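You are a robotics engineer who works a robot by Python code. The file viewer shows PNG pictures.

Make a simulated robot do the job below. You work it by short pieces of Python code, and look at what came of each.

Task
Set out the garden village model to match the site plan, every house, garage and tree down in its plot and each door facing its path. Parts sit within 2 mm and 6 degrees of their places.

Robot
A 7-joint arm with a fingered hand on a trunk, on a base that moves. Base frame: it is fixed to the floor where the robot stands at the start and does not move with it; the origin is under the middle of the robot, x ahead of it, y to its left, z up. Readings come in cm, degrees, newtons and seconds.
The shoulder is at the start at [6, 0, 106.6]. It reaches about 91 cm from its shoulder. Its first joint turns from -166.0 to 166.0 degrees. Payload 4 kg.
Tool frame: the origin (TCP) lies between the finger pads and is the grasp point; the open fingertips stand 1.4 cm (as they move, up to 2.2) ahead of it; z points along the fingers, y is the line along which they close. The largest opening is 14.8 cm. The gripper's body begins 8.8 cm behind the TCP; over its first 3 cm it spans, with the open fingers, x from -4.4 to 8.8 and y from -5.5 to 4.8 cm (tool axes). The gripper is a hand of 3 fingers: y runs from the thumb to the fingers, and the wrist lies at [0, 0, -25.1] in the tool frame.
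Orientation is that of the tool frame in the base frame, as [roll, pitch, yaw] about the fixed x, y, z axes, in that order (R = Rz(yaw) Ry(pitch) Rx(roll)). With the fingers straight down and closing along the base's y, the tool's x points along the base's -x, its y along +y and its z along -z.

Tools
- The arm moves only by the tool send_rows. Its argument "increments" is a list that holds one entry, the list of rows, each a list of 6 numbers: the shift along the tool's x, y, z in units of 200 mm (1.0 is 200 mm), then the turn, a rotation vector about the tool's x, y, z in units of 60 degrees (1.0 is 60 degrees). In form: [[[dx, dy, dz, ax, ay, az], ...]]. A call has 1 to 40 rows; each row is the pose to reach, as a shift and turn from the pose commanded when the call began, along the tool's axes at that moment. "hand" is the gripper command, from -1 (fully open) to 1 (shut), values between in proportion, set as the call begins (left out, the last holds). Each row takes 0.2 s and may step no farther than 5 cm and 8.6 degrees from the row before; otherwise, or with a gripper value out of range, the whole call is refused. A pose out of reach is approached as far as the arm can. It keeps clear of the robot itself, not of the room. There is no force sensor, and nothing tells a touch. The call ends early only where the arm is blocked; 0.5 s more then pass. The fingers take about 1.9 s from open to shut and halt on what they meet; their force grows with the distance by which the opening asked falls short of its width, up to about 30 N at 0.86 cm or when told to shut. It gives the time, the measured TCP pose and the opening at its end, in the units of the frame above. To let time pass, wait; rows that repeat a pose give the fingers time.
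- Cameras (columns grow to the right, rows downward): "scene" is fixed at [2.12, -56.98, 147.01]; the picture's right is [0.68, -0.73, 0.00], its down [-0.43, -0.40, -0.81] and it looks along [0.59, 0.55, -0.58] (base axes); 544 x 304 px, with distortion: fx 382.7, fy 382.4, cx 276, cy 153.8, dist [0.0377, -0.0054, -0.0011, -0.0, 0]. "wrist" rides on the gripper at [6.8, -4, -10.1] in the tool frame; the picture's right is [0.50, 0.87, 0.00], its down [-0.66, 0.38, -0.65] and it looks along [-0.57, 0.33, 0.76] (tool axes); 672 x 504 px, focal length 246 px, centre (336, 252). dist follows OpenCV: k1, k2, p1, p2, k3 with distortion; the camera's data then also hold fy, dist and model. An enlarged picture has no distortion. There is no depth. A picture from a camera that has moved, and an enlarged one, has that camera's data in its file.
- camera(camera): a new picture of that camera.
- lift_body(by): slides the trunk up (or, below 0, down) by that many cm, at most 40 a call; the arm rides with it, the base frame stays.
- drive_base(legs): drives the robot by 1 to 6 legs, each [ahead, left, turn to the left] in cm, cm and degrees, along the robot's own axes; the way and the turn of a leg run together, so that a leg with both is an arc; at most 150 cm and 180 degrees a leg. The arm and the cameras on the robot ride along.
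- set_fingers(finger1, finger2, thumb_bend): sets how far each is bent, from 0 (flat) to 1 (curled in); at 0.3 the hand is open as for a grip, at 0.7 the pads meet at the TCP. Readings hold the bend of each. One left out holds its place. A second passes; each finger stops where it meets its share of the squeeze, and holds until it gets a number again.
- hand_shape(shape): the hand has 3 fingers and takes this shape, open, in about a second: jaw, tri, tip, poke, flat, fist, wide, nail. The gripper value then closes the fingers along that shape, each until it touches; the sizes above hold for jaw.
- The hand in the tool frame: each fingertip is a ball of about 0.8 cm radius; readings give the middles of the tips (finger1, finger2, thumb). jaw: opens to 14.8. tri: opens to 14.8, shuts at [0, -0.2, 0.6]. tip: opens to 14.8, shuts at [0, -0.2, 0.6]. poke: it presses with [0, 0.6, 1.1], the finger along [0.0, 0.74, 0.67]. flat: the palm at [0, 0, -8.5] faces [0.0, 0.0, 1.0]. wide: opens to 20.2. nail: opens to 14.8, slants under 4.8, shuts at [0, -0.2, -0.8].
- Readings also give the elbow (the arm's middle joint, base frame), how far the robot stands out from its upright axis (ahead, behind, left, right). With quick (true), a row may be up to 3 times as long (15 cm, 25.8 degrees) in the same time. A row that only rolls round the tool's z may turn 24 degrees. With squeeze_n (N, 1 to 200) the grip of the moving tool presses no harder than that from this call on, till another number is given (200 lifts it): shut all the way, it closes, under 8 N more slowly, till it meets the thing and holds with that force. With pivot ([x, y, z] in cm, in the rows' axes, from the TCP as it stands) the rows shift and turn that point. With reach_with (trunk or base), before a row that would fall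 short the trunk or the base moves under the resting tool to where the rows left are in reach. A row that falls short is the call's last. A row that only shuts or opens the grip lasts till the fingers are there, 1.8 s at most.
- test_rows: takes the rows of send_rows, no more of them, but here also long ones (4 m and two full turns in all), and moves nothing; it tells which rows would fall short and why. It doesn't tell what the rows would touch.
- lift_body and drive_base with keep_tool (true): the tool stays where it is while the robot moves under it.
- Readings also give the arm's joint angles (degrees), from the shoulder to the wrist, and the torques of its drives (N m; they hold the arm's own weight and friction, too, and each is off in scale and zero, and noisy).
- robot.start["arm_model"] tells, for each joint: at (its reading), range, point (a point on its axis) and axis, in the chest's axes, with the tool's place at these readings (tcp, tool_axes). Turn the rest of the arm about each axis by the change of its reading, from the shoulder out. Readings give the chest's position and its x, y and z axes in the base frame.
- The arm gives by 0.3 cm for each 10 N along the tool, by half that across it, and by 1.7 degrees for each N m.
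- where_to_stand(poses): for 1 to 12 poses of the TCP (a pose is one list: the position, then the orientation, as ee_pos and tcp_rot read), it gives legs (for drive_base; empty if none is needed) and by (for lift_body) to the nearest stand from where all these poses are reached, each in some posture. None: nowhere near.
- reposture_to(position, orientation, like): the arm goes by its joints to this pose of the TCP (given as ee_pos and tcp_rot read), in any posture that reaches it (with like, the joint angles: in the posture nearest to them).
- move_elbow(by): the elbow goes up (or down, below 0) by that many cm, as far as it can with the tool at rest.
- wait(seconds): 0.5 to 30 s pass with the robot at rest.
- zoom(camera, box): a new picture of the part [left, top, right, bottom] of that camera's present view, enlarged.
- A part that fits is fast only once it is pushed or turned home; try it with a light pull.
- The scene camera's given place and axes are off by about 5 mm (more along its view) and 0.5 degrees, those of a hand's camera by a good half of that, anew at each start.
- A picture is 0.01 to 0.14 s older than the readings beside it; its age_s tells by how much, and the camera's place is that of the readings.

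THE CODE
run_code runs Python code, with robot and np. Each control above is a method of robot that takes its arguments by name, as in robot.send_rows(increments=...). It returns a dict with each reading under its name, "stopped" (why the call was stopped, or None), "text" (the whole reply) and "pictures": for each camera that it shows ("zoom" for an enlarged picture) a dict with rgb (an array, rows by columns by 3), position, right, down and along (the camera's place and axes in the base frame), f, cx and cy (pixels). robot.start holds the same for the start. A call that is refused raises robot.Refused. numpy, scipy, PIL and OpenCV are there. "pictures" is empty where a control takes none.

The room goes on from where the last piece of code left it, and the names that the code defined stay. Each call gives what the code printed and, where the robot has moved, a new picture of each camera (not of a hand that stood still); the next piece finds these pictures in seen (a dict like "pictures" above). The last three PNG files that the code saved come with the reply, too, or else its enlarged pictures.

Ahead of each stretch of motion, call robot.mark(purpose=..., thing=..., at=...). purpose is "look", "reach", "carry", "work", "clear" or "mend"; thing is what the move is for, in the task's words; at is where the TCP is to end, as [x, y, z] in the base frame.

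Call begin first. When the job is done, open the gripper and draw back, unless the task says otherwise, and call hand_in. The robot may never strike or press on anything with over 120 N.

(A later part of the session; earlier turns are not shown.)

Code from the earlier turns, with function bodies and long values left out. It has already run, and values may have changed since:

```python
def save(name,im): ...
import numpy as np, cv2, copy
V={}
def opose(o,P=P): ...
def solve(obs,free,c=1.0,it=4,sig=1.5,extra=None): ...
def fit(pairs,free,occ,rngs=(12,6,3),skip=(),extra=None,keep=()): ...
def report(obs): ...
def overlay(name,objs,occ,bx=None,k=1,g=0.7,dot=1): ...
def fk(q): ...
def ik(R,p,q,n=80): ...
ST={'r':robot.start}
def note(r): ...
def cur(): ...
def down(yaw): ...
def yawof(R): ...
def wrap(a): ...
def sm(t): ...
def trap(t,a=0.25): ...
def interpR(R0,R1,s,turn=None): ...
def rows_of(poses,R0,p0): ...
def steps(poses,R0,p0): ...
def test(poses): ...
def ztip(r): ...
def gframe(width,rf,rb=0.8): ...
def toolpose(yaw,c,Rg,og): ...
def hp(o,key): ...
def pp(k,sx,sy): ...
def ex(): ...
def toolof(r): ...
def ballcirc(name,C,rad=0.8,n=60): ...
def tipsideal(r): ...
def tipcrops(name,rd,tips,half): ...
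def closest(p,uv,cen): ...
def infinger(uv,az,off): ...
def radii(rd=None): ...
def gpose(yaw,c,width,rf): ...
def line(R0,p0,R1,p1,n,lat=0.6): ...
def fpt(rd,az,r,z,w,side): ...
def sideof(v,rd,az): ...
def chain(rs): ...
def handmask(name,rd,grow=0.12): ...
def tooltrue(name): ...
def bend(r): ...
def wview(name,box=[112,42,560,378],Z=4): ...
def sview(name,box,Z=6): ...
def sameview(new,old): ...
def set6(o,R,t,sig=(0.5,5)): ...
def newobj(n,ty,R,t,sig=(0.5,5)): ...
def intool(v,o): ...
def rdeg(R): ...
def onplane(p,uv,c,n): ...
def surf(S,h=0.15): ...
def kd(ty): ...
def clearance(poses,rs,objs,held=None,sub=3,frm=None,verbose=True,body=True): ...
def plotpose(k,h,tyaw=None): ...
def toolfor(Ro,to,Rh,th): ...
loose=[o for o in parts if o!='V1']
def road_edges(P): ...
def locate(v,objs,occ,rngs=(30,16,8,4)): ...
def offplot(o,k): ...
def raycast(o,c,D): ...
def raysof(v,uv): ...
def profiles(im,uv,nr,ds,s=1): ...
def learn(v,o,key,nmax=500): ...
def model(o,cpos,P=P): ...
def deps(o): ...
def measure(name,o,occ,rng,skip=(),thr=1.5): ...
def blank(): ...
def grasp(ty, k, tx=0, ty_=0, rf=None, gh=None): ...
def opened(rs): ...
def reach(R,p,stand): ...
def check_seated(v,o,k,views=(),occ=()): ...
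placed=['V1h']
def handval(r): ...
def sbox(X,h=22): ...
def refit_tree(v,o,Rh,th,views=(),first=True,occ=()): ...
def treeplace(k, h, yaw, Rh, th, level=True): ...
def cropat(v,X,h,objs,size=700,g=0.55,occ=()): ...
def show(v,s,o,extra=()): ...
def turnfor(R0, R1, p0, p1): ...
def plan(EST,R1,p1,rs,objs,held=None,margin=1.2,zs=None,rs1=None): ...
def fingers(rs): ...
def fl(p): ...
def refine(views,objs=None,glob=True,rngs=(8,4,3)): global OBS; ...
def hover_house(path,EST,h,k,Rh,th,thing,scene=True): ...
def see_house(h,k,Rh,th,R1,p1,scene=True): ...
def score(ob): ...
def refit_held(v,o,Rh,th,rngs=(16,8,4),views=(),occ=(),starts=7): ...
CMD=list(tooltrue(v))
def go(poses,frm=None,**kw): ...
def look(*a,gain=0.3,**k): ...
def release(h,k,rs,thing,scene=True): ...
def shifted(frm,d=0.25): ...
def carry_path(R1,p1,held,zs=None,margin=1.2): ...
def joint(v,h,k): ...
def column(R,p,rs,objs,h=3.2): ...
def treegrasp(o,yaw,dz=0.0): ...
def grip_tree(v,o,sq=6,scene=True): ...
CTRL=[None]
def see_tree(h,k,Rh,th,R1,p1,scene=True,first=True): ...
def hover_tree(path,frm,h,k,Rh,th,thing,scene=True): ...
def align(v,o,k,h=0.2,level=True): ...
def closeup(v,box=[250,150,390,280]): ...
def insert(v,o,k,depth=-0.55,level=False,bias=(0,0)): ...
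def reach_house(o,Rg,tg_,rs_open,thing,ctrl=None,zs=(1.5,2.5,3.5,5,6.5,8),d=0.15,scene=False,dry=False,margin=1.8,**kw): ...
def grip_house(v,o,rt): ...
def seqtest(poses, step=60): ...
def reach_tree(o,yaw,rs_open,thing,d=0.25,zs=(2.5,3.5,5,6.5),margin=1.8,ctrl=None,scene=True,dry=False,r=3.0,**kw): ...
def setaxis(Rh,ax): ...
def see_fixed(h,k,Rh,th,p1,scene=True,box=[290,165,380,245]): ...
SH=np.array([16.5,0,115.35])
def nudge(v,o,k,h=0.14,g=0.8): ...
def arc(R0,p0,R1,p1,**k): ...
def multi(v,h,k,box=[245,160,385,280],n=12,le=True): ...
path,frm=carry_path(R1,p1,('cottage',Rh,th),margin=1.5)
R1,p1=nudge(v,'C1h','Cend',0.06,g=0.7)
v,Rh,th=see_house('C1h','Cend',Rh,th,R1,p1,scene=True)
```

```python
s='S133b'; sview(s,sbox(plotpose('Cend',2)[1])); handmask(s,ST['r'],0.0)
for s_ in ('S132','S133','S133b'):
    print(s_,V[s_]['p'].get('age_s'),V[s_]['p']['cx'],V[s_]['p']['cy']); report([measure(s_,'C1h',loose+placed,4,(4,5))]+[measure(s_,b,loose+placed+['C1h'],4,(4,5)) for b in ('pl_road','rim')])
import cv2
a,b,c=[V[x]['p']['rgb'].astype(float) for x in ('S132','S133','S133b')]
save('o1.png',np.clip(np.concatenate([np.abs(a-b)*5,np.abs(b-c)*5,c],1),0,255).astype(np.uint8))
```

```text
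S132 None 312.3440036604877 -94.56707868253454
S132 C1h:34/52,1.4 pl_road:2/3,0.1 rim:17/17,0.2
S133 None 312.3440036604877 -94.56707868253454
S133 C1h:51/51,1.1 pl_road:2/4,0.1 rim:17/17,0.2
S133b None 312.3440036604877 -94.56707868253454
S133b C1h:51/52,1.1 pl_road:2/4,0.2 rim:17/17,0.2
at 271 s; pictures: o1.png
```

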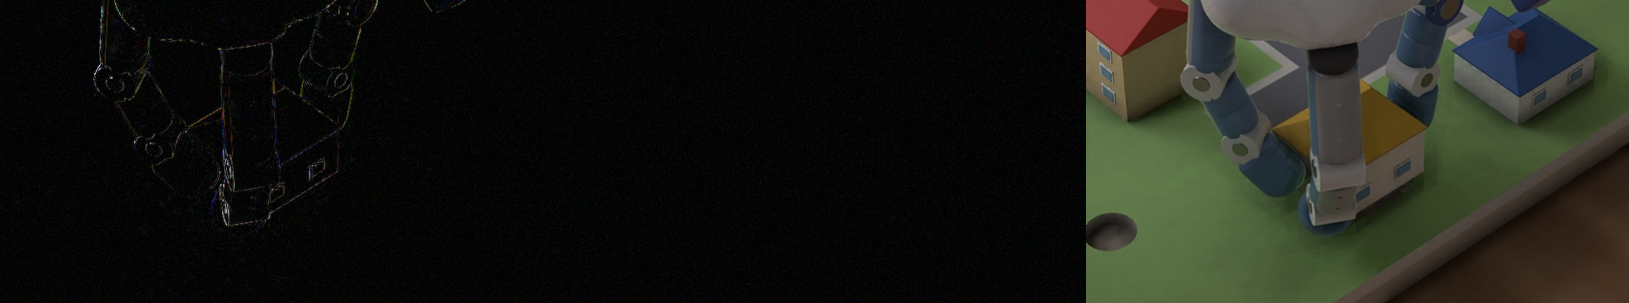

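```python
note(robot.wait(seconds=0.5))
v,Rh,th=see_house('C1h','Cend',Rh,th,R1,p1,scene=True)
```

```text
W134 pl_K3:32/32,0.1 rim:25/25,0.1 pl_road:49/52,0.1
view corr [ 0.12 -0.01 -0.08 -0.03 -0.08 -0.03] sd [0.02 0.02 0.02 0.08 0.05 0.04]
true-cmd [-0.02  0.03  0.03] [-0.05  0.07  0.01]
tool err [ 0.   -0.02  0.06] [-0.01  0.    0.01]
starts [162, 162, 162, 162, 162, 162, 162]
W134 C1h:98/108,0.1 C1h~:270/500,0.1
in hand [-0.24 -2.02  2.88] axis [-0.09 -0.56] sd [0.01 0.   0.01 0.08 0.08 0.11]
off (array([-0.02, -0.01,  0.12]), array([-0.12, -0.07, -0.07]))
S134 C1h:50/51,0.2
at 271 s; pictures: scene, wrist, o1.png
```

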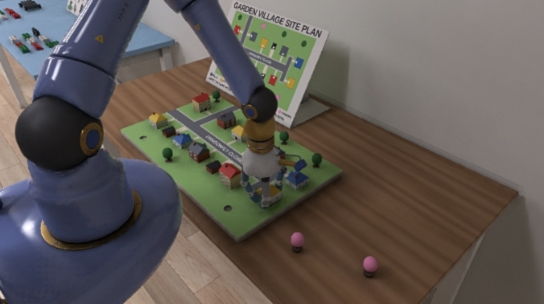

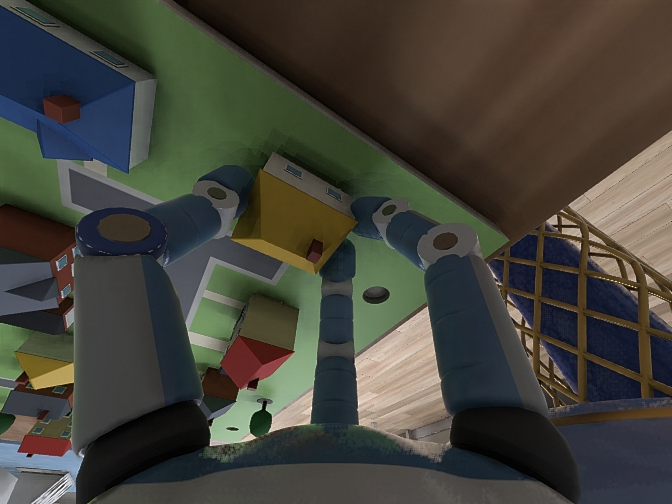

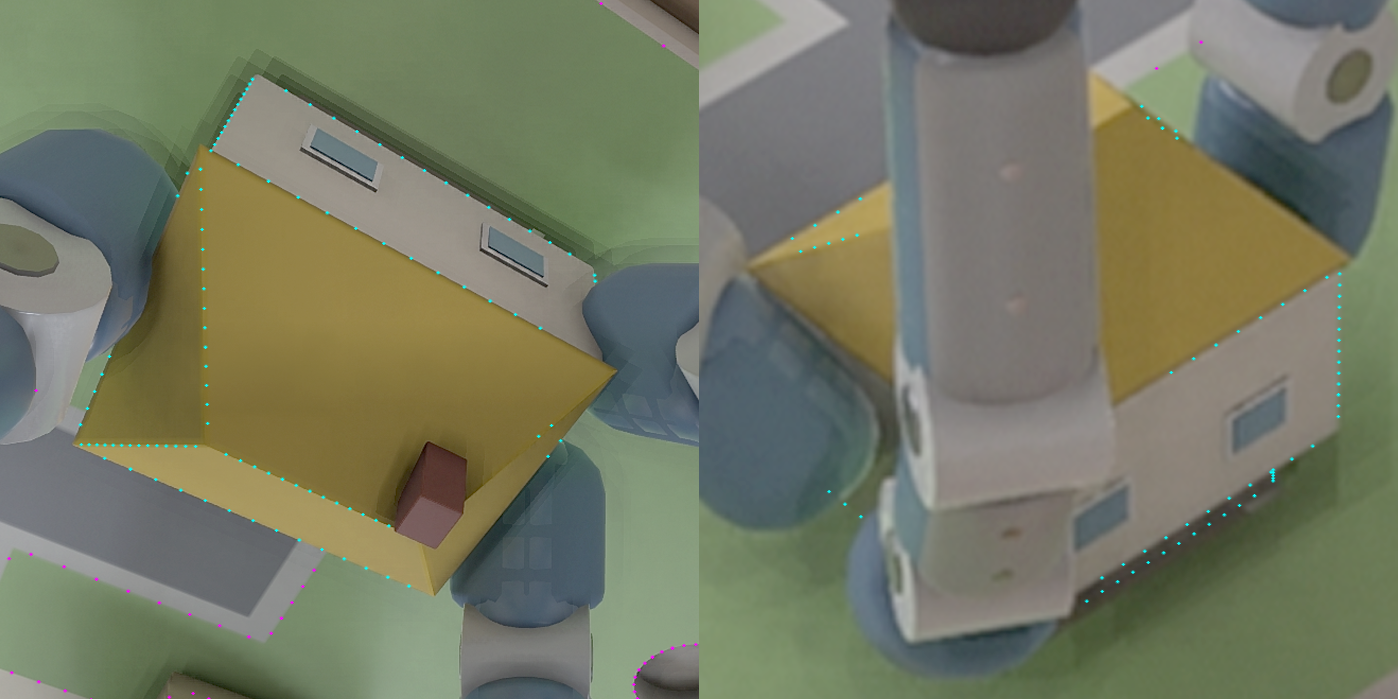

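```python
R1,p1=insert(v,'C1h','Cend',depth=-0.55,bias=(-0.01,0))
v,Rh,th=see_house('C1h','Cend',Rh,th,R1,p1,scene=True)
for yaw in range(-120,31,15):
    Ra,pa_=treegrasp('K_a',yaw); Rb,pb=treeplace('K3',-0.55,yaw,Ra.T,Ra.T@(opose('K_a')[1]-pa_))
    print(yaw,'place',column(Rb,pb,[3.1,3.1,3.1],placed+['C1h']),robot.test_rows(increments=[rows_of(seqtest([(Ra,pa_+[0,0,6]),(Ra,pa_),(Rb,pb+[0,0,6]),(Rb,pb)]),*cur())])['text'].split('\n')[0])
```

```text
rows 4 stopped None q [-26.9, 50.1, -45.3, 128.5, 74.0, 34.6, 106.6] chest z 115.44 t 272.5
W135 pl_K3:32/32,0.1 rim:20/20,0.0 pl_road:47/50,0.1
view corr [ 0.09 -0.01  0.04  0.07  0.03 -0.04] sd [0.03 0.02 0.02 0.08 0.05 0.04]
true-cmd [ 0.06 -0.05 -0.01] [-0.03  0.07  0.01]
tool err [ 0.08 -0.06 -0.03] [0.01 0.02 0.  ]
starts [162, 162, 162, 162, 162, 162, 162]
W135 C1h:96/112,0.1 C1h~:273/500,0.1
in hand [-0.25 -2.    2.86] axis [ 0.14 -0.56] sd [0.01 0.   0.01 0.09 0.08 0.11]
off (array([ 0.05, -0.05, -0.57]), array([ 0.12, -0.05,  0.02]))
S135 C1h:46/50,0.2
-120 place {} every row is in reach
-105 place {} every row is in reach
-90 place {} every row is in reach
-75 place {} every row is in reach
-60 place {'T2h': 1.16} every row is in reach
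-45 place {'T2h': 0.85} every row is in reach
-30 place {'T2h': 1.49} every row is in reach
-15 place {} every row is in reach
0 place {} every row is in reach
15 place {} every row is in reach
30 place {} every row is in reach
at 272 s; pictures: scene, wrist, o1.png
```

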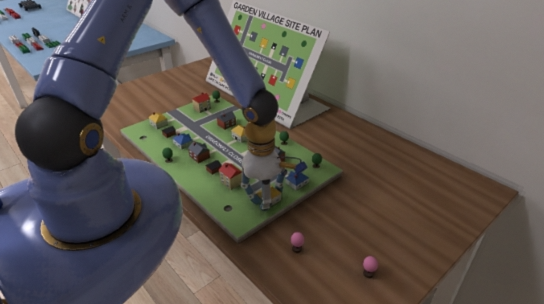

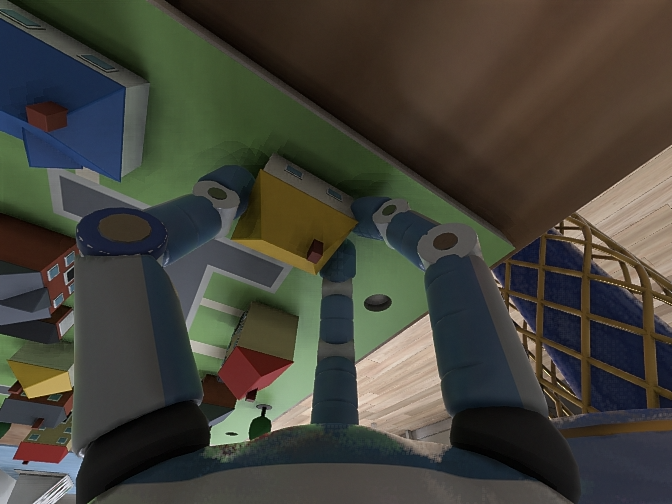

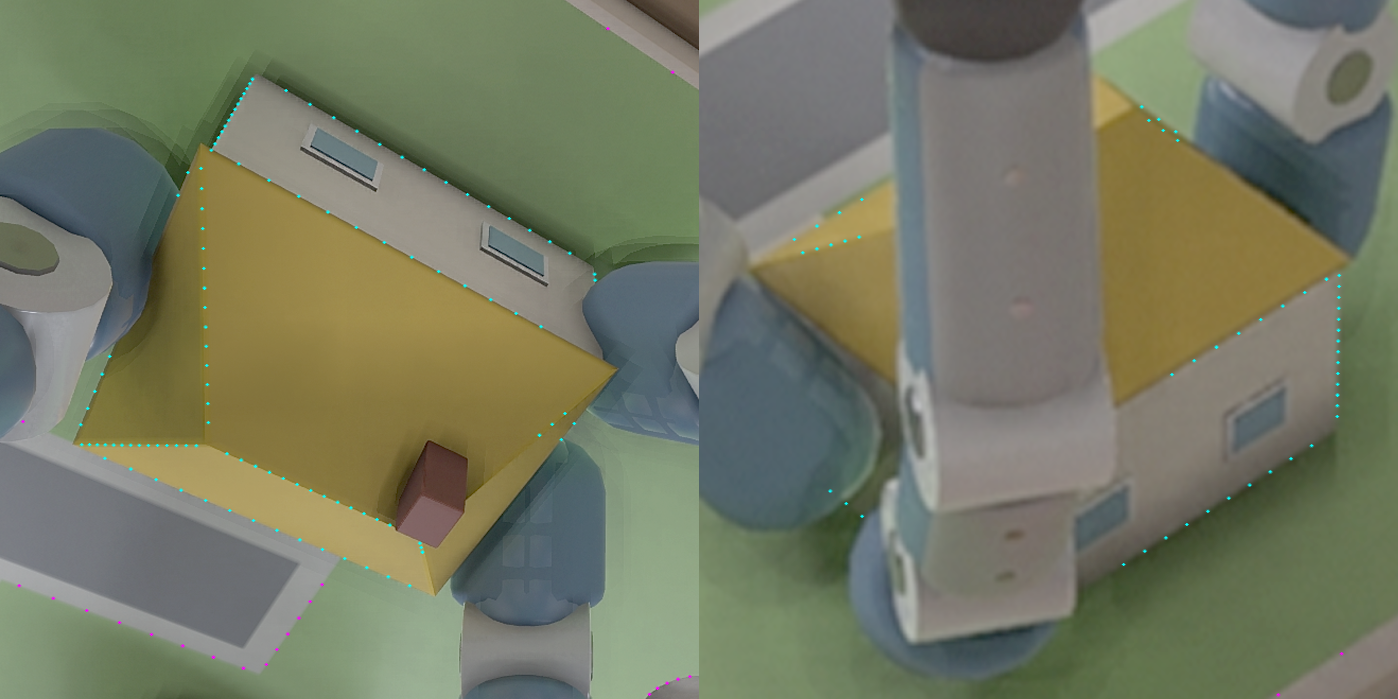

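```python
v=release('C1h','Cend',[3.2,3.2,5.9],'cottage'); print(radii())
for d in (0,0.1,0.2,0.3): print(d,column(*shifted(tuple(CMD),d),radii(),placed,h=5),column(*shifted(tuple(CMD),d),[3.2,3.2,6.0],placed,h=5))
a,b=reach_tree('K_a',-88,[3.2,3.2,6.0],'cherry tree',d=0.2,dry=True,zs=(1.5,2.5,3.5)); print(test(a+b))
for R,p in a+b: print(p)
```

```text
fingers [2.71 2.15 6.02] [0.58 0.54 0.58] t 273.7
W136 pl_K3:32/32,0.1 rim:16/17,0.1 pl_road:48/50,0.1
view corr [ 0.09 -0.01  0.03  0.06  0.03 -0.05] sd [0.03 0.02 0.02 0.08 0.06 0.05]
true-cmd [ 0.02 -0.03 -0.03] [-0.02  0.01 -0.  ]
starts [190, 190, 190, 189]
W136 C1h:122/149,0.2 C1h~:287/500,0.1
in hand [-0.25 -2.02  2.84] axis [ 0.12 -0.58] sd [0.01 0.   0.01 0.08 0.07 0.1 ]
SEATED? Cend (array([ 0.05, -0.05, -0.57]), array([ 0.09, -0.06, -0.01]))
[2.71 2.15 6.02]
0 {'C1h': 0.02, 'board': 0.89} {'C1h': 0.63, 'board': 0.92}
0.1 {'C1h': 0.12, 'board': 0.89} {'C1h': 0.57, 'board': 0.91}
0.2 {'C1h': 0.22, 'board': 0.89} {'C1h': 0.47, 'board': 0.91}
0.3 {'C1h': 0.32, 'board': 0.88} {'C1h': 0.38, 'board': 0.91}
plan: worst 0.09 dz 1.5 lead 0.45 tail 0.35 rows 9 turn 5 j7~79 [4.  1.4] {'C1h': (0.44, 0), 'board': (1.4, 0)} reach 37.6
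clear {'C1h': (0.53, 0), 'board': (1.24, 0)}
clear {'K_a': (0.8, 4)}
clear {'K_a': (0.99, 4)}
(np.float64(4.045053620242348), np.float64(1.4454723755845664)) [ 2.1  1.8  0.4  0.  -0.  -0.4 -0.5 -1.3 -1.5 -1.3 -0.5]
every row is in reach
fingertips at the last pose, as now bent (base frame): [[45.8, -24.1, 83.4], [46.0, -19.9, 83.5], [53.1, -21.5, 83.4]]
[50.35 -7.75 85.13]
[50.33 -7.84 87.19]
[50.05 -9.05 89.02]
[ 49.45 -11.67  89.47]
[ 48.55 -15.61  89.47]
[ 47.77 -19.05  89.47]
[ 47.16 -21.71  89.07]
[ 47.16 -21.71  88.54]
[ 47.16 -21.71  87.28]
[ 47.16 -21.71  85.77]
[ 47.16 -21.71  84.5 ]
[ 47.16 -21.71  83.97]
at 274 s; pictures: scene, wrist, o1.png
```

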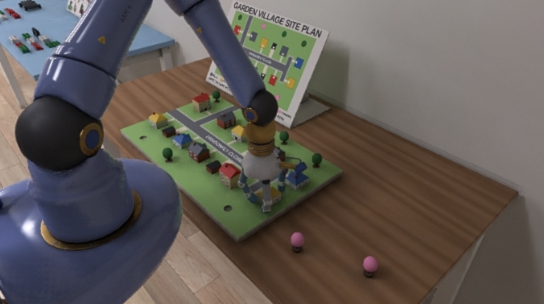

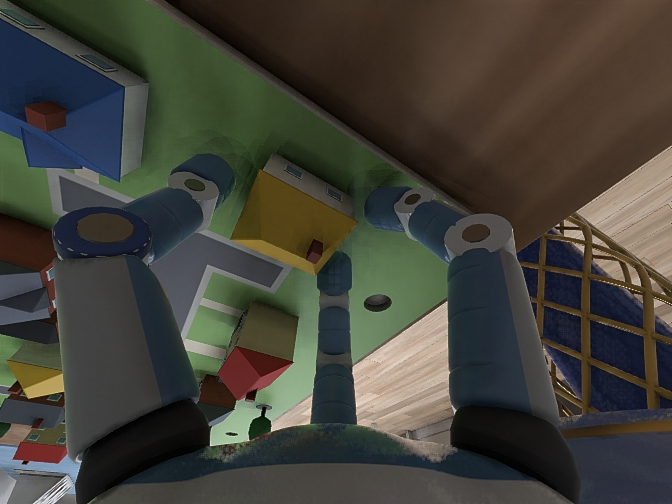

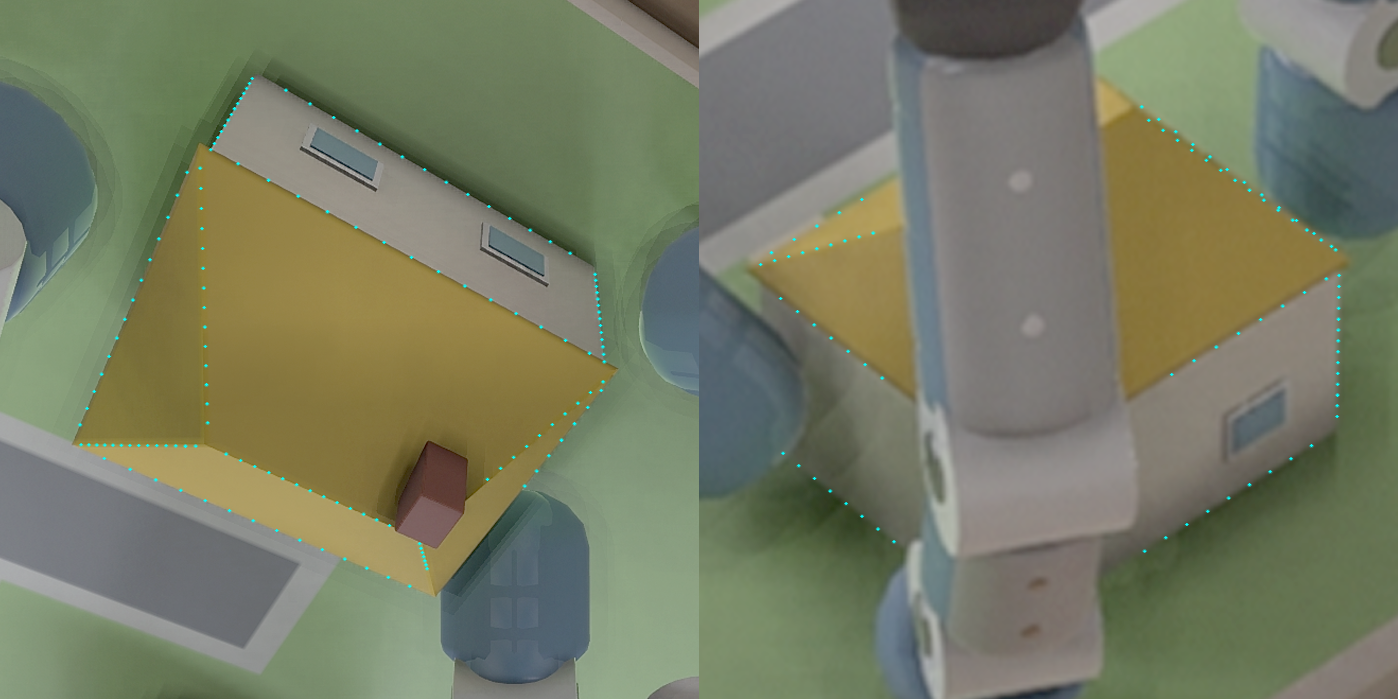

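```python
v=reach_tree('K_a',-88,[3.2,3.2,6.0],'cherry tree',d=0.26,zs=(2.0,))
```

```text
plan: worst 0.07 dz 2.0 lead 0.6 tail 0.35 rows 10 turn 5 j7~79 [4.  1.4] {'C1h': (0.38, 0), 'board': (1.35, 0)} reach 37.6
clear {'C1h': (0.47, 0), 'board': (1.21, 0)}
clear {'K_a': (0.8, 5)}
clear {'K_a': (0.99, 5)}
(np.float64(4.024498779458911), np.float64(1.4391417912673439)) [ 1.9  2.   1.   0.   0.  -0.  -0.6 -0.4 -1.  -1.3 -1.3 -1.  -0.4]
rows 8 stopped None q [-9.1, 46.9, -53.6, 123.3, 60.3, 42.6, 91.9] chest z 115.54 t 275.8
rows 6 stopped None q [-3.2, 52.4, -45.2, 122.6, 69.1, 37.0, 85.1] chest z 115.54 t 277.4
[2.78 2.87 3.  ]
W137 rim:14/14,0.1 pl_road:11/11,0.0 K_a:57/79,0.8
view corr [ 0.03 -0.05 -0.09  0.09  0.02 -0.08] sd [0.02 0.01 0.03 0.07 0.07 0.06]
true-cmd [-0.02  0.04 -0.05] [-0.04  0.03 -0.15]
W137 K_a:68/80,0.5
S137 K_a:51/57,0.2
tree in tool [ 0.04 -0.03 -0.05]
at 277 s; pictures: scene, wrist, o1.png
```

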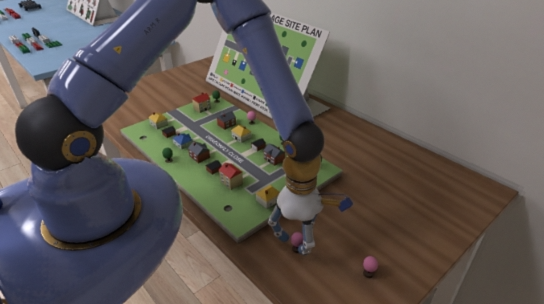

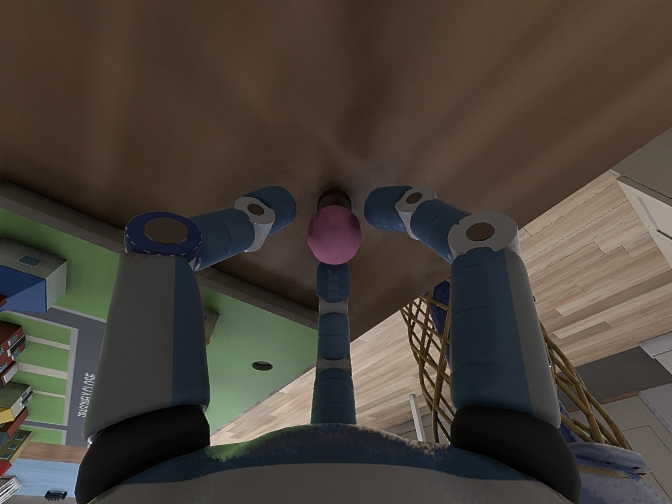

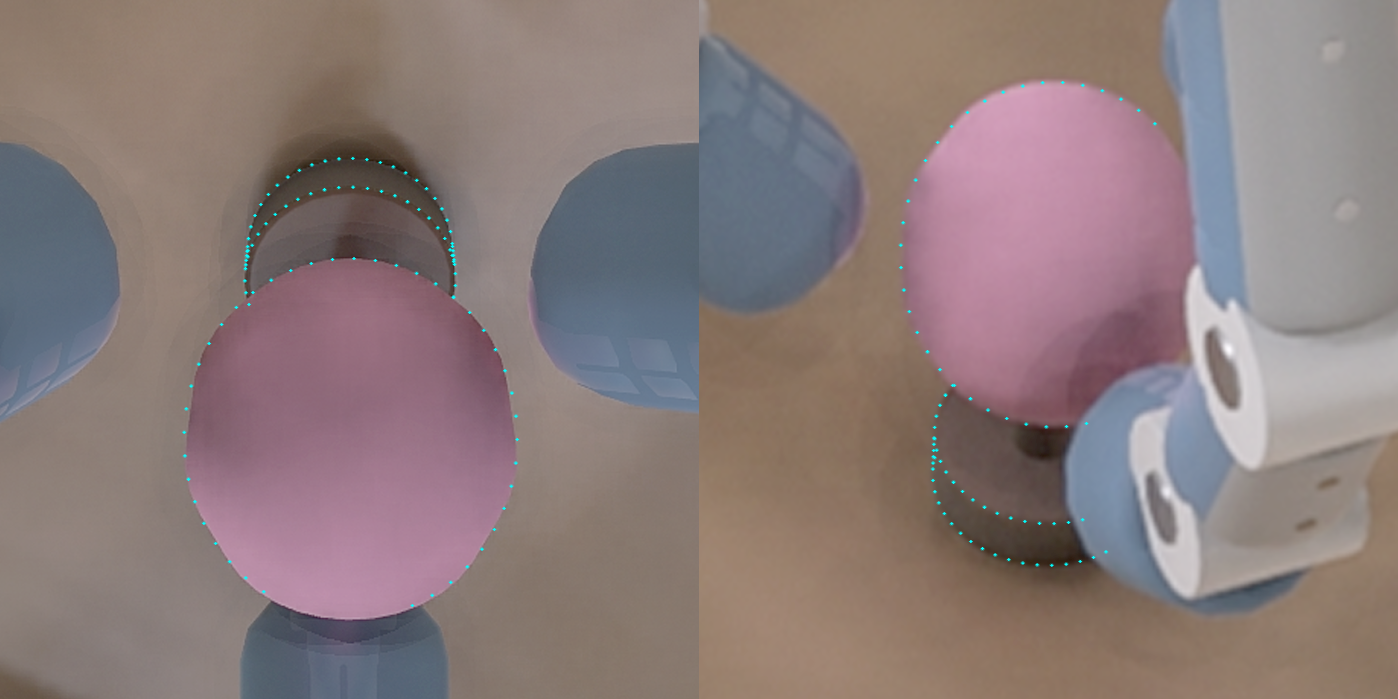

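```python
w,Rh,th=grip_tree(v,'K_a')
R1,p1=treeplace('K3',0.45,-88,Rh,th); CTRL[0]=None; path,frm=carry_path(R1,p1,('cherry',Rh,th),margin=1.5); print(steps(path,*frm), rdeg(R1@down(-88).T))
for R,p in path: print(p,round(reach(R,p,SH),1))
c=clearance(path,radii(),loose+placed,held=('cherry',Rh,th),frm=frm); print(test(path))
```

```text
278.9 [1.93 1.99 1.84]
W138 K_ah:72/86,0.4
S138 K_ah:63/67,0.4
in hand [0.07 0.04 3.76] axis [ 0.07 -0.53] sd [0.   0.01 0.01 0.01 0.22 0.2 ]
plan: worst 0.27 dz 3 lead 0.45 tail 0.35 rows 11 turn 0 j7~116 [4.1 0.1] {'table*': (0.48, 0), 'board*': (0.9, 10)} reach 27.6
(np.float64(4.0924096022880745), np.float64(0.11416422084706915)) [-0.05 -0.54 -0.  ]
[ 47.15 -21.7   84.79] 37.9
[ 47.15 -21.68  86.65] 37.7
[ 47.01 -20.86  88.56] 37.0
[ 46.68 -18.78  89.54] 35.5
[ 46.13 -15.45  89.55] 33.4
[ 45.48 -11.41  89.55] 31.0
[44.83 -7.45 89.55] 29.1
[44.35 -4.47 89.51] 28.0
[44.07 -2.75 88.58] 27.5
[43.99 -2.28 87.24] 27.5
[43.99 -2.28 86.55] 27.6
[43.99 -2.28 86.23] 27.6
[43.99 -2.28 86.1 ] 27.7
clear {'table*': (0.34, 0), 'board*': (0.45, 12)}
every row is in reach
fingertips at the last pose, as now bent (base frame): [[42.9, -4.0, 85.5], [42.9, -0.5, 85.5], [45.8, -2.1, 85.5]]
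at 279 s; pictures: scene, wrist, o1.png
```

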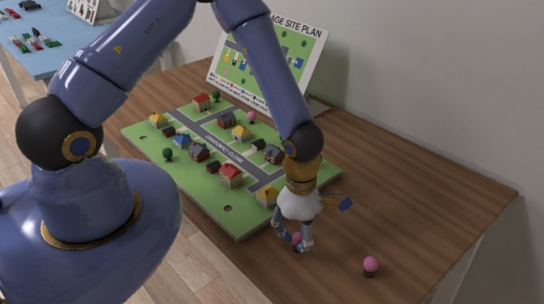

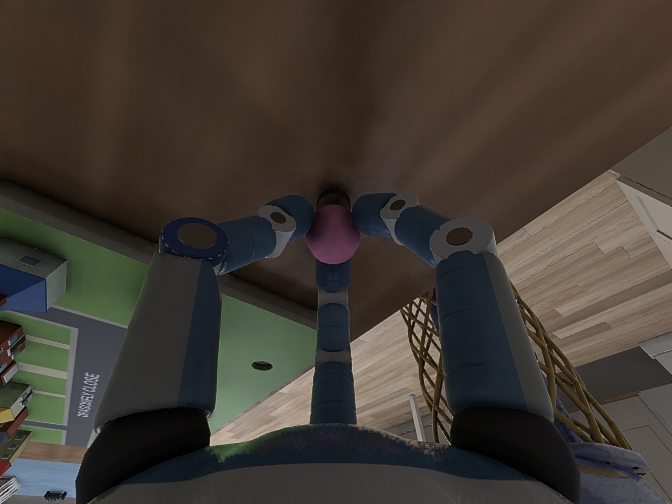

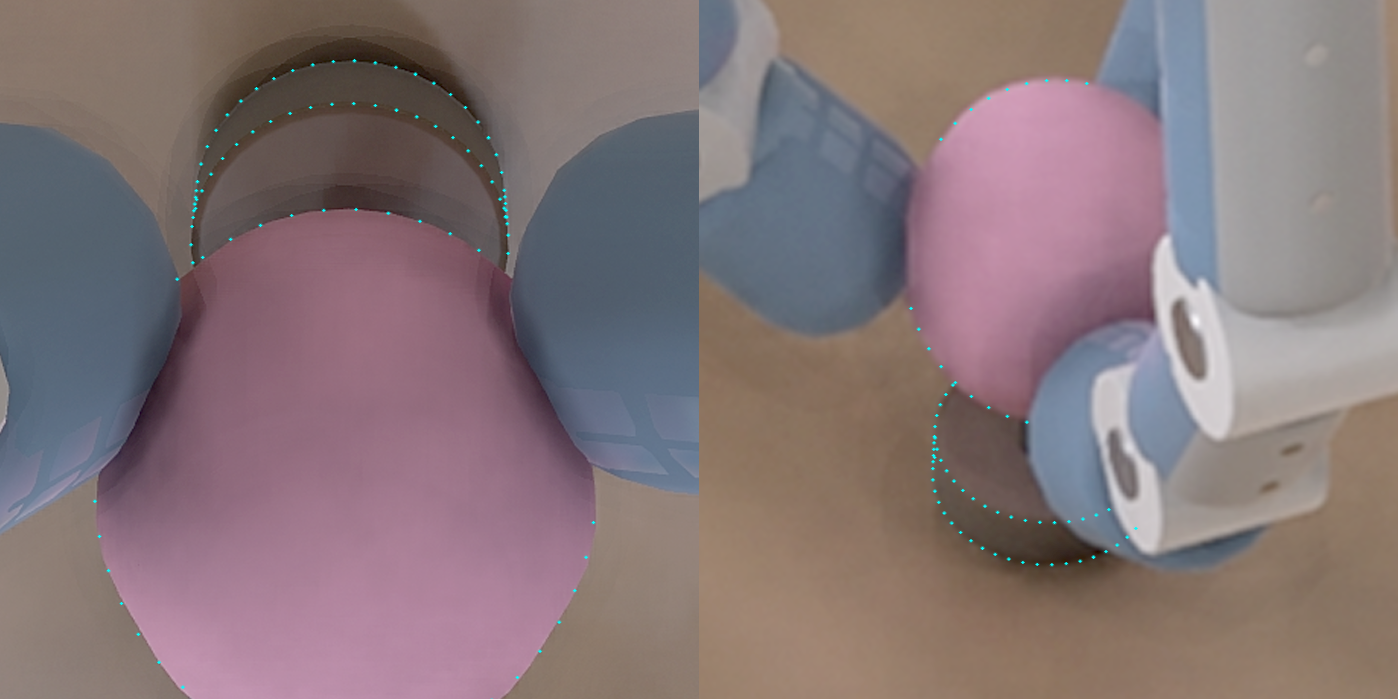

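```python
v,Rh,th=hover_tree(path,frm,'K_ah','K3',Rh,th,'cherry tree',scene=True)
```

```text
rows 13 stopped None q [-36.1, 39.6, -43.3, 143.5, 80.4, 26.2, 99.2] chest z 115.5 t 281.8
[1.93 1.99 1.84]
W139 pl_K3:12/12,0.3 rim:17/17,0.1 pl_road:124/137,0.1
view corr [ 0.02 -0.09  0.05  0.03 -0.01  0.01] sd [0.02 0.01 0.01 0.03 0.05 0.02]
true-cmd [-0.01  0.11 -0.04] [-0.08 -0.15 -0.16]
tool err [-0.01  0.11 -0.04] [-0.08 -0.15 -0.16]
W139 K_ah:78/84,0.5
S139 K_ah:57/61,0.5
in hand [0.05 0.04 3.8 ] axis [-0.19 -0.45] sd [0.01 0.01 0.02 0.01 0.34 0.26]
off [-0.01  0.12  0.38] tilt [-0.33 -0.25]
at 282 s; pictures: scene, wrist, o1.png
```

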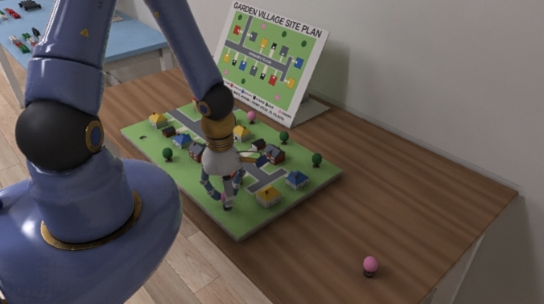

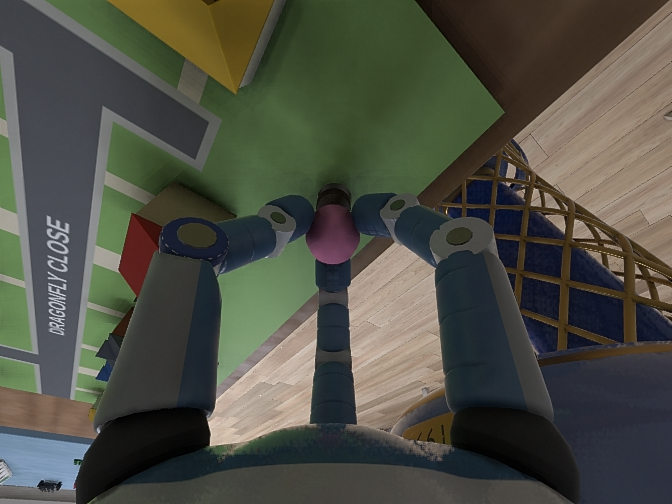

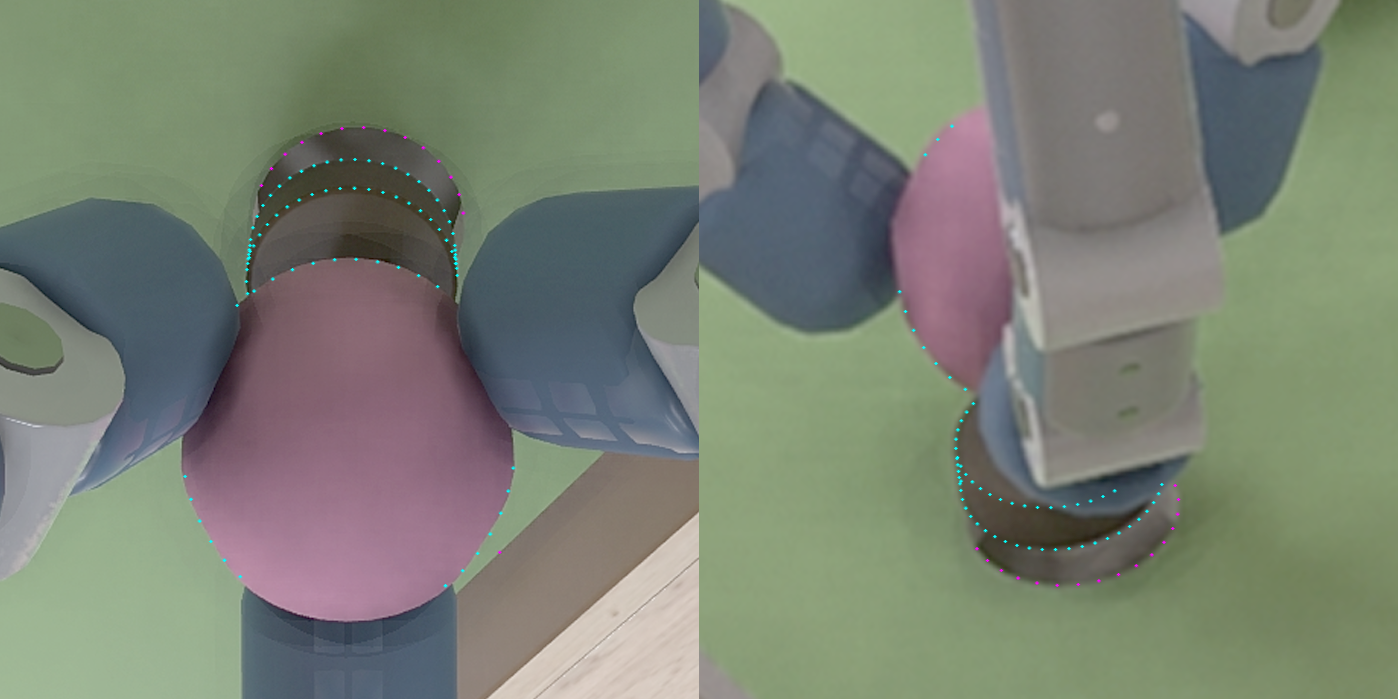

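```python
R1,p1=nudge(v,'K_ah','K3',0.12,g=0.75)
v=see_fixed('K_ah','K3',Rh,th,p1)
```

```text
rows 2 stopped None q [-35.4, 40.0, -42.8, 143.5, 81.6, 26.1, 97.9] chest z 115.5 t 282.6
W140 rim:17/17,0.2 pl_road:119/132,0.1
view corr [ 0.05 -0.05  0.08  0.04 -0.04  0.02] sd [0.02 0.01 0.01 0.03 0.05 0.02]
true-cmd [ 0.    0.03 -0.01] [-0.03 -0.16 -0.11]
tool err [ 0.01 -0.05  0.02]
off [ 0.02 -0.02  0.14]
at 283 s; pictures: scene, wrist, o1.png
```

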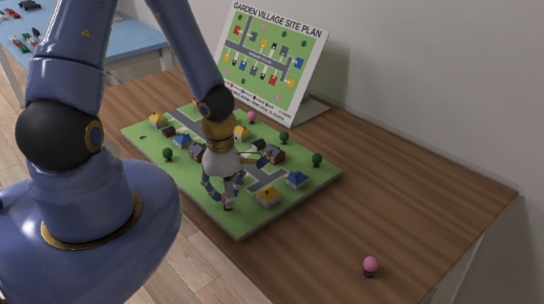

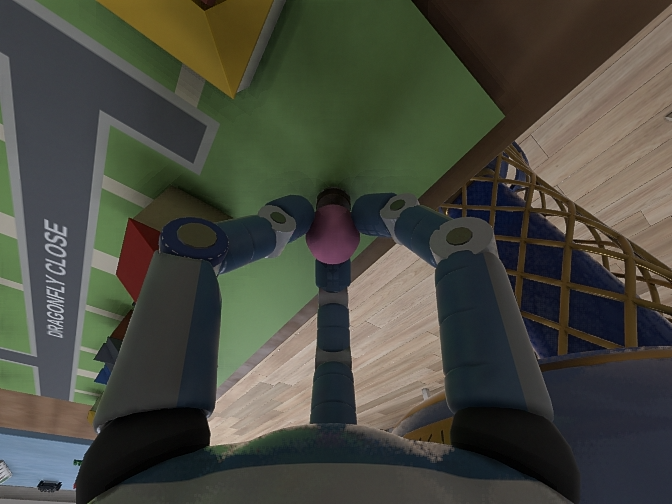

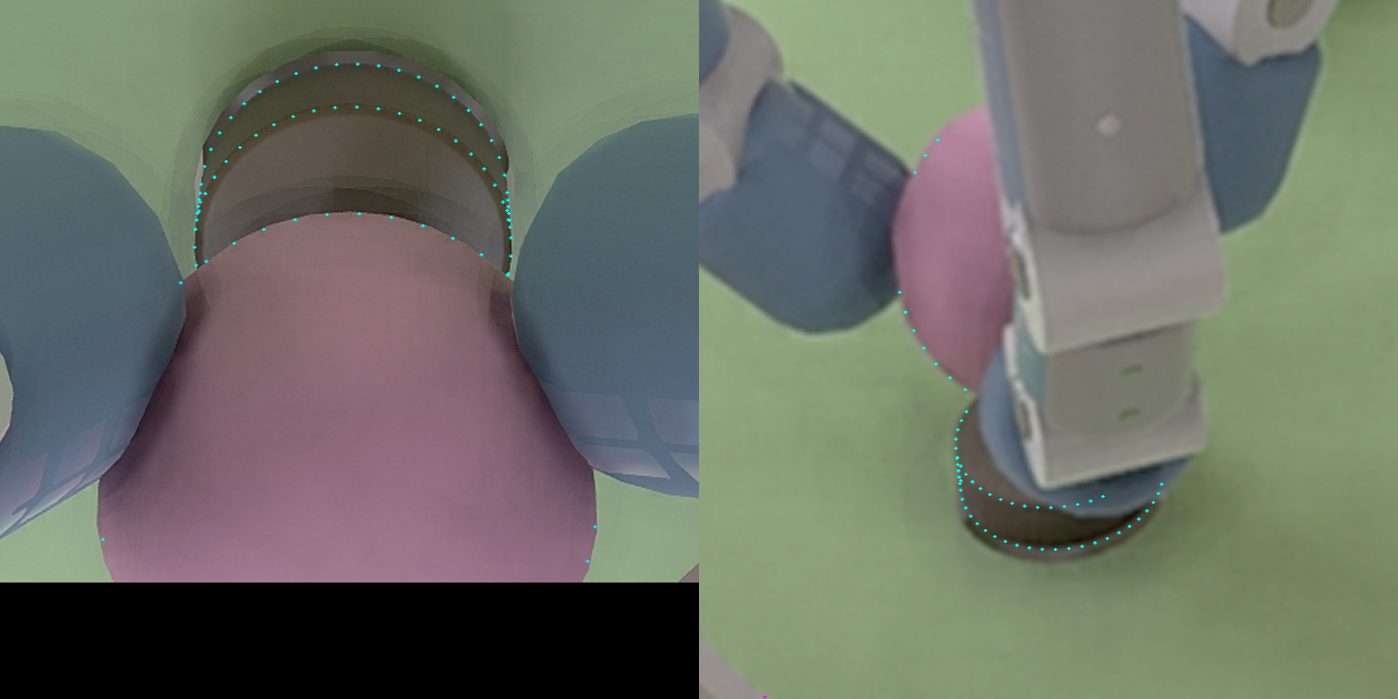

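```python
R1,p1=insert(v,'K_ah','K3',depth=-0.56,bias=(0.0,0.0))
v=see_fixed('K_ah','K3',Rh,th,p1)
```

```text
rows 4 stopped None q [-34.4, 41.2, -41.5, 143.1, 83.9, 25.9, 95.9] chest z 115.5 t 283.7
W142 rim:15/15,0.1 pl_road:104/115,0.1
view corr [ 0.07  0.05 -0.03  0.1   0.09  0.02] sd [0.02 0.01 0.01 0.04 0.06 0.02]
true-cmd [ 0.09 -0.01  0.04] [-0.03 -0.07 -0.07]
tool err [ 0.09 -0.03  0.04]
off [ 0.09 -0.02 -0.52]
at 284 s; pictures: scene, wrist, o1.png
```

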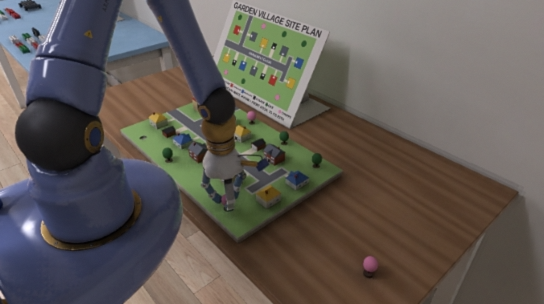

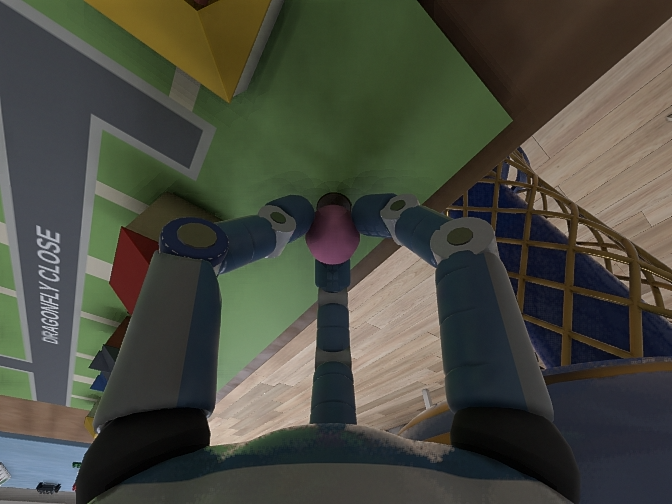

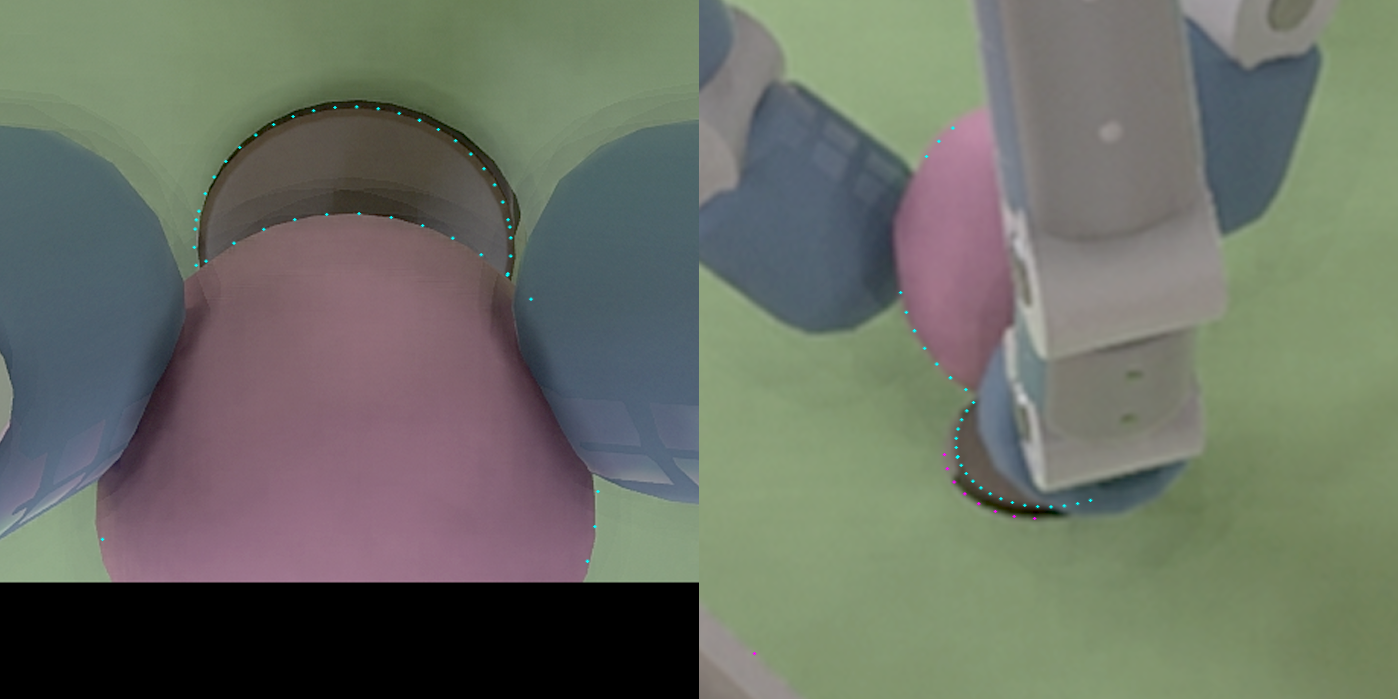

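```python
v=release('K_ah','K3',[3.1,3.1,3.1],'cherry tree'); print(radii())
print(column(*CMD,radii(),placed))
R1,p1=treegrasp('K_b',-60); frm=tuple(CMD); CTRL[0]=None
pa=plan(frm,R1,p1+[0,0,3.2],[3.1,3.1,3.1],loose+placed,zs=(2.5,3.5),margin=1.8)
i=len(pa)-1
while i>0 and np.linalg.norm((pa[i-1][1]-pa[-1][1])[:2])<0.05 and pa[i-1][1][2]>pa[i][1][2]: i-=1
z0=pa[i][1][2]; n=int(np.ceil((z0-p1[2])/1.25))+1; pa=pa[:i+1]+[(R1,np.r_[p1[:2],z0+(p1[2]-z0)*(1-(1-t)**2)]) for t in np.linspace(0,1,n+1)[1:]]
c=clearance(pa,[3.0,3.0,3.0],loose+placed,frm=frm); print(steps(pa,*frm),test(pa))
for R,p in pa: print(p)
```

```text
fingers [2.79 2.7  2.97] [0.58 0.63 0.63] t 285.0
W144 rim:15/15,0.2 pl_road:99/110,0.1
view corr [ 0.06  0.04 -0.03  0.09  0.08  0.01] sd [0.02 0.01 0.01 0.05 0.07 0.02]
true-cmd [ 0.07 -0.    0.05] [-0.02 -0.09 -0.03]
[2.79 2.7  2.97]
{'K_ah': 0.6}
plan: worst 0.22 dz 2.5 lead 0.45 tail 0.35 rows 14 turn 28 j7~27 [4.2 3.4] {'K_ah': (0.97, 0)} reach 51.3
clear {'K_b': (0.8, 17), 'K_ah': (0.85, 0)}
(np.float64(4.22544486794623), np.float64(3.372135512533605)) every row is in reach
fingertips at the last pose, as now bent (base frame): [[52.3, -39.3, 83.3], [50.0, -35.1, 83.3], [54.9, -35.1, 83.3]]
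[44.02 -2.31 86.2 ]
[44.07 -2.51 88.23]
[44.41 -3.9  89.62]
[45.07 -6.6  89.67]
[ 46.01 -10.5   89.67]
[ 47.   -14.61  89.67]
[ 48.   -18.71  89.67]
[ 49.   -22.82  89.67]
[ 49.99 -26.93  89.67]
[ 50.98 -31.    89.67]
[ 51.75 -34.16  89.66]
[ 52.19 -36.01  88.93]
[ 52.32 -36.55  87.78]
[ 52.32 -36.55  86.41]
[ 52.32 -36.55  85.34]
[ 52.32 -36.55  84.58]
[ 52.32 -36.55  84.12]
[ 52.32 -36.55  83.97]
at 285 s; pictures: scene, wrist, o1.png
```

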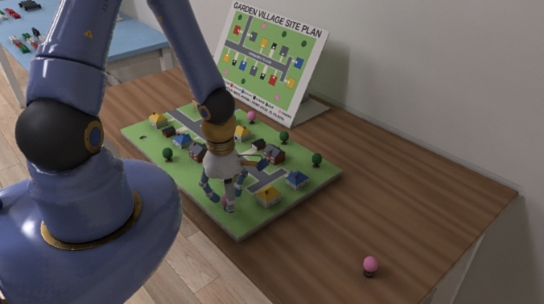

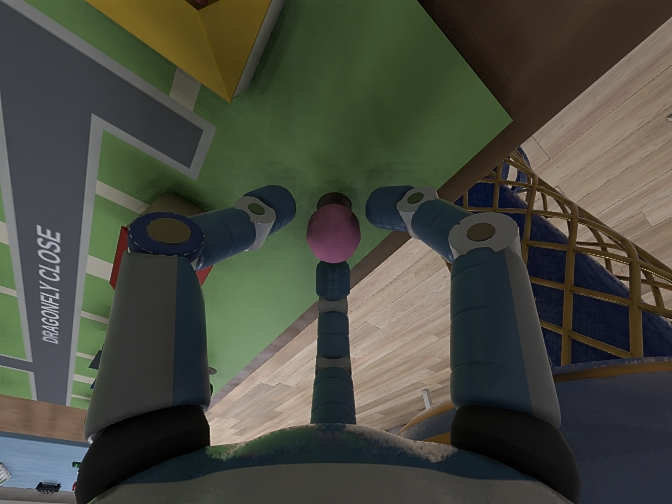

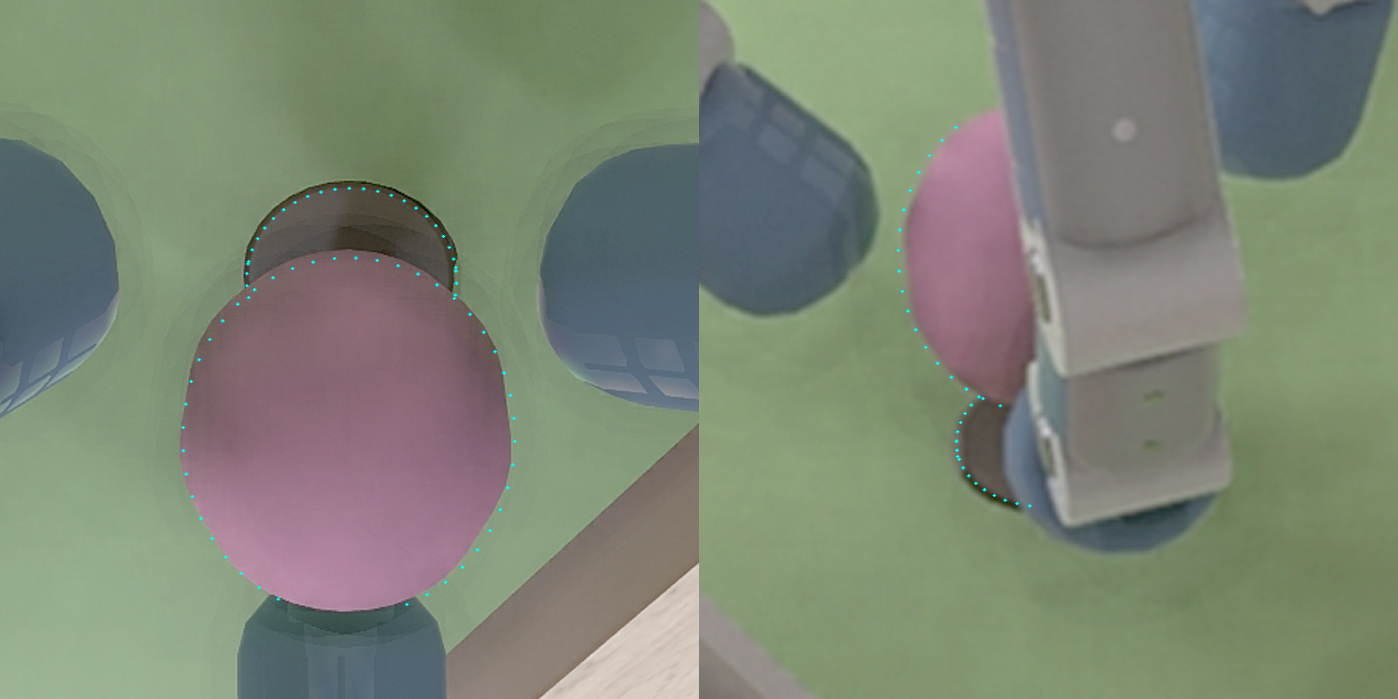

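```python
robot.mark(purpose='reach',thing='cherry tree',at=fl(p1)); go(pa,frm=frm); print(radii())
o='K_b'; v,s=look(scene=opose(o)[1]+[0,0,2])
ob,sd=fit([(v,o)]+[(x,o) for x in s],['o_'+o],loose+placed,rngs=(12,8,4,3),skip=(4,5)); report(ob)
print('tree in tool',intool(v,o)[1]-R1.T@(opose(o)[1]-p1)); show(v,s,o)
```

```text
rows 18 stopped None q [16.8, 62.8, -43.2, 90.9, 53.9, 49.0, 68.1] chest z 115.37 t 288.9
[2.98 3.   2.97]
W145 rim:6/6,0.1 K_b:48/78,1.1
view corr [-0.02 -0.02 -0.04 -0.01 -0.14 -0.01] sd [0.06 0.05 0.04 0.07 0.22 0.37]
true-cmd [-0.09 -0.03 -0.16] [-0.01 -0.3  -0.13]
W145 K_b:60/79,0.7
S145 K_b:82/88,0.4
tree in tool [ 0.01 -0.07 -0.16]
at 289 s; pictures: scene, wrist, o1.png
```

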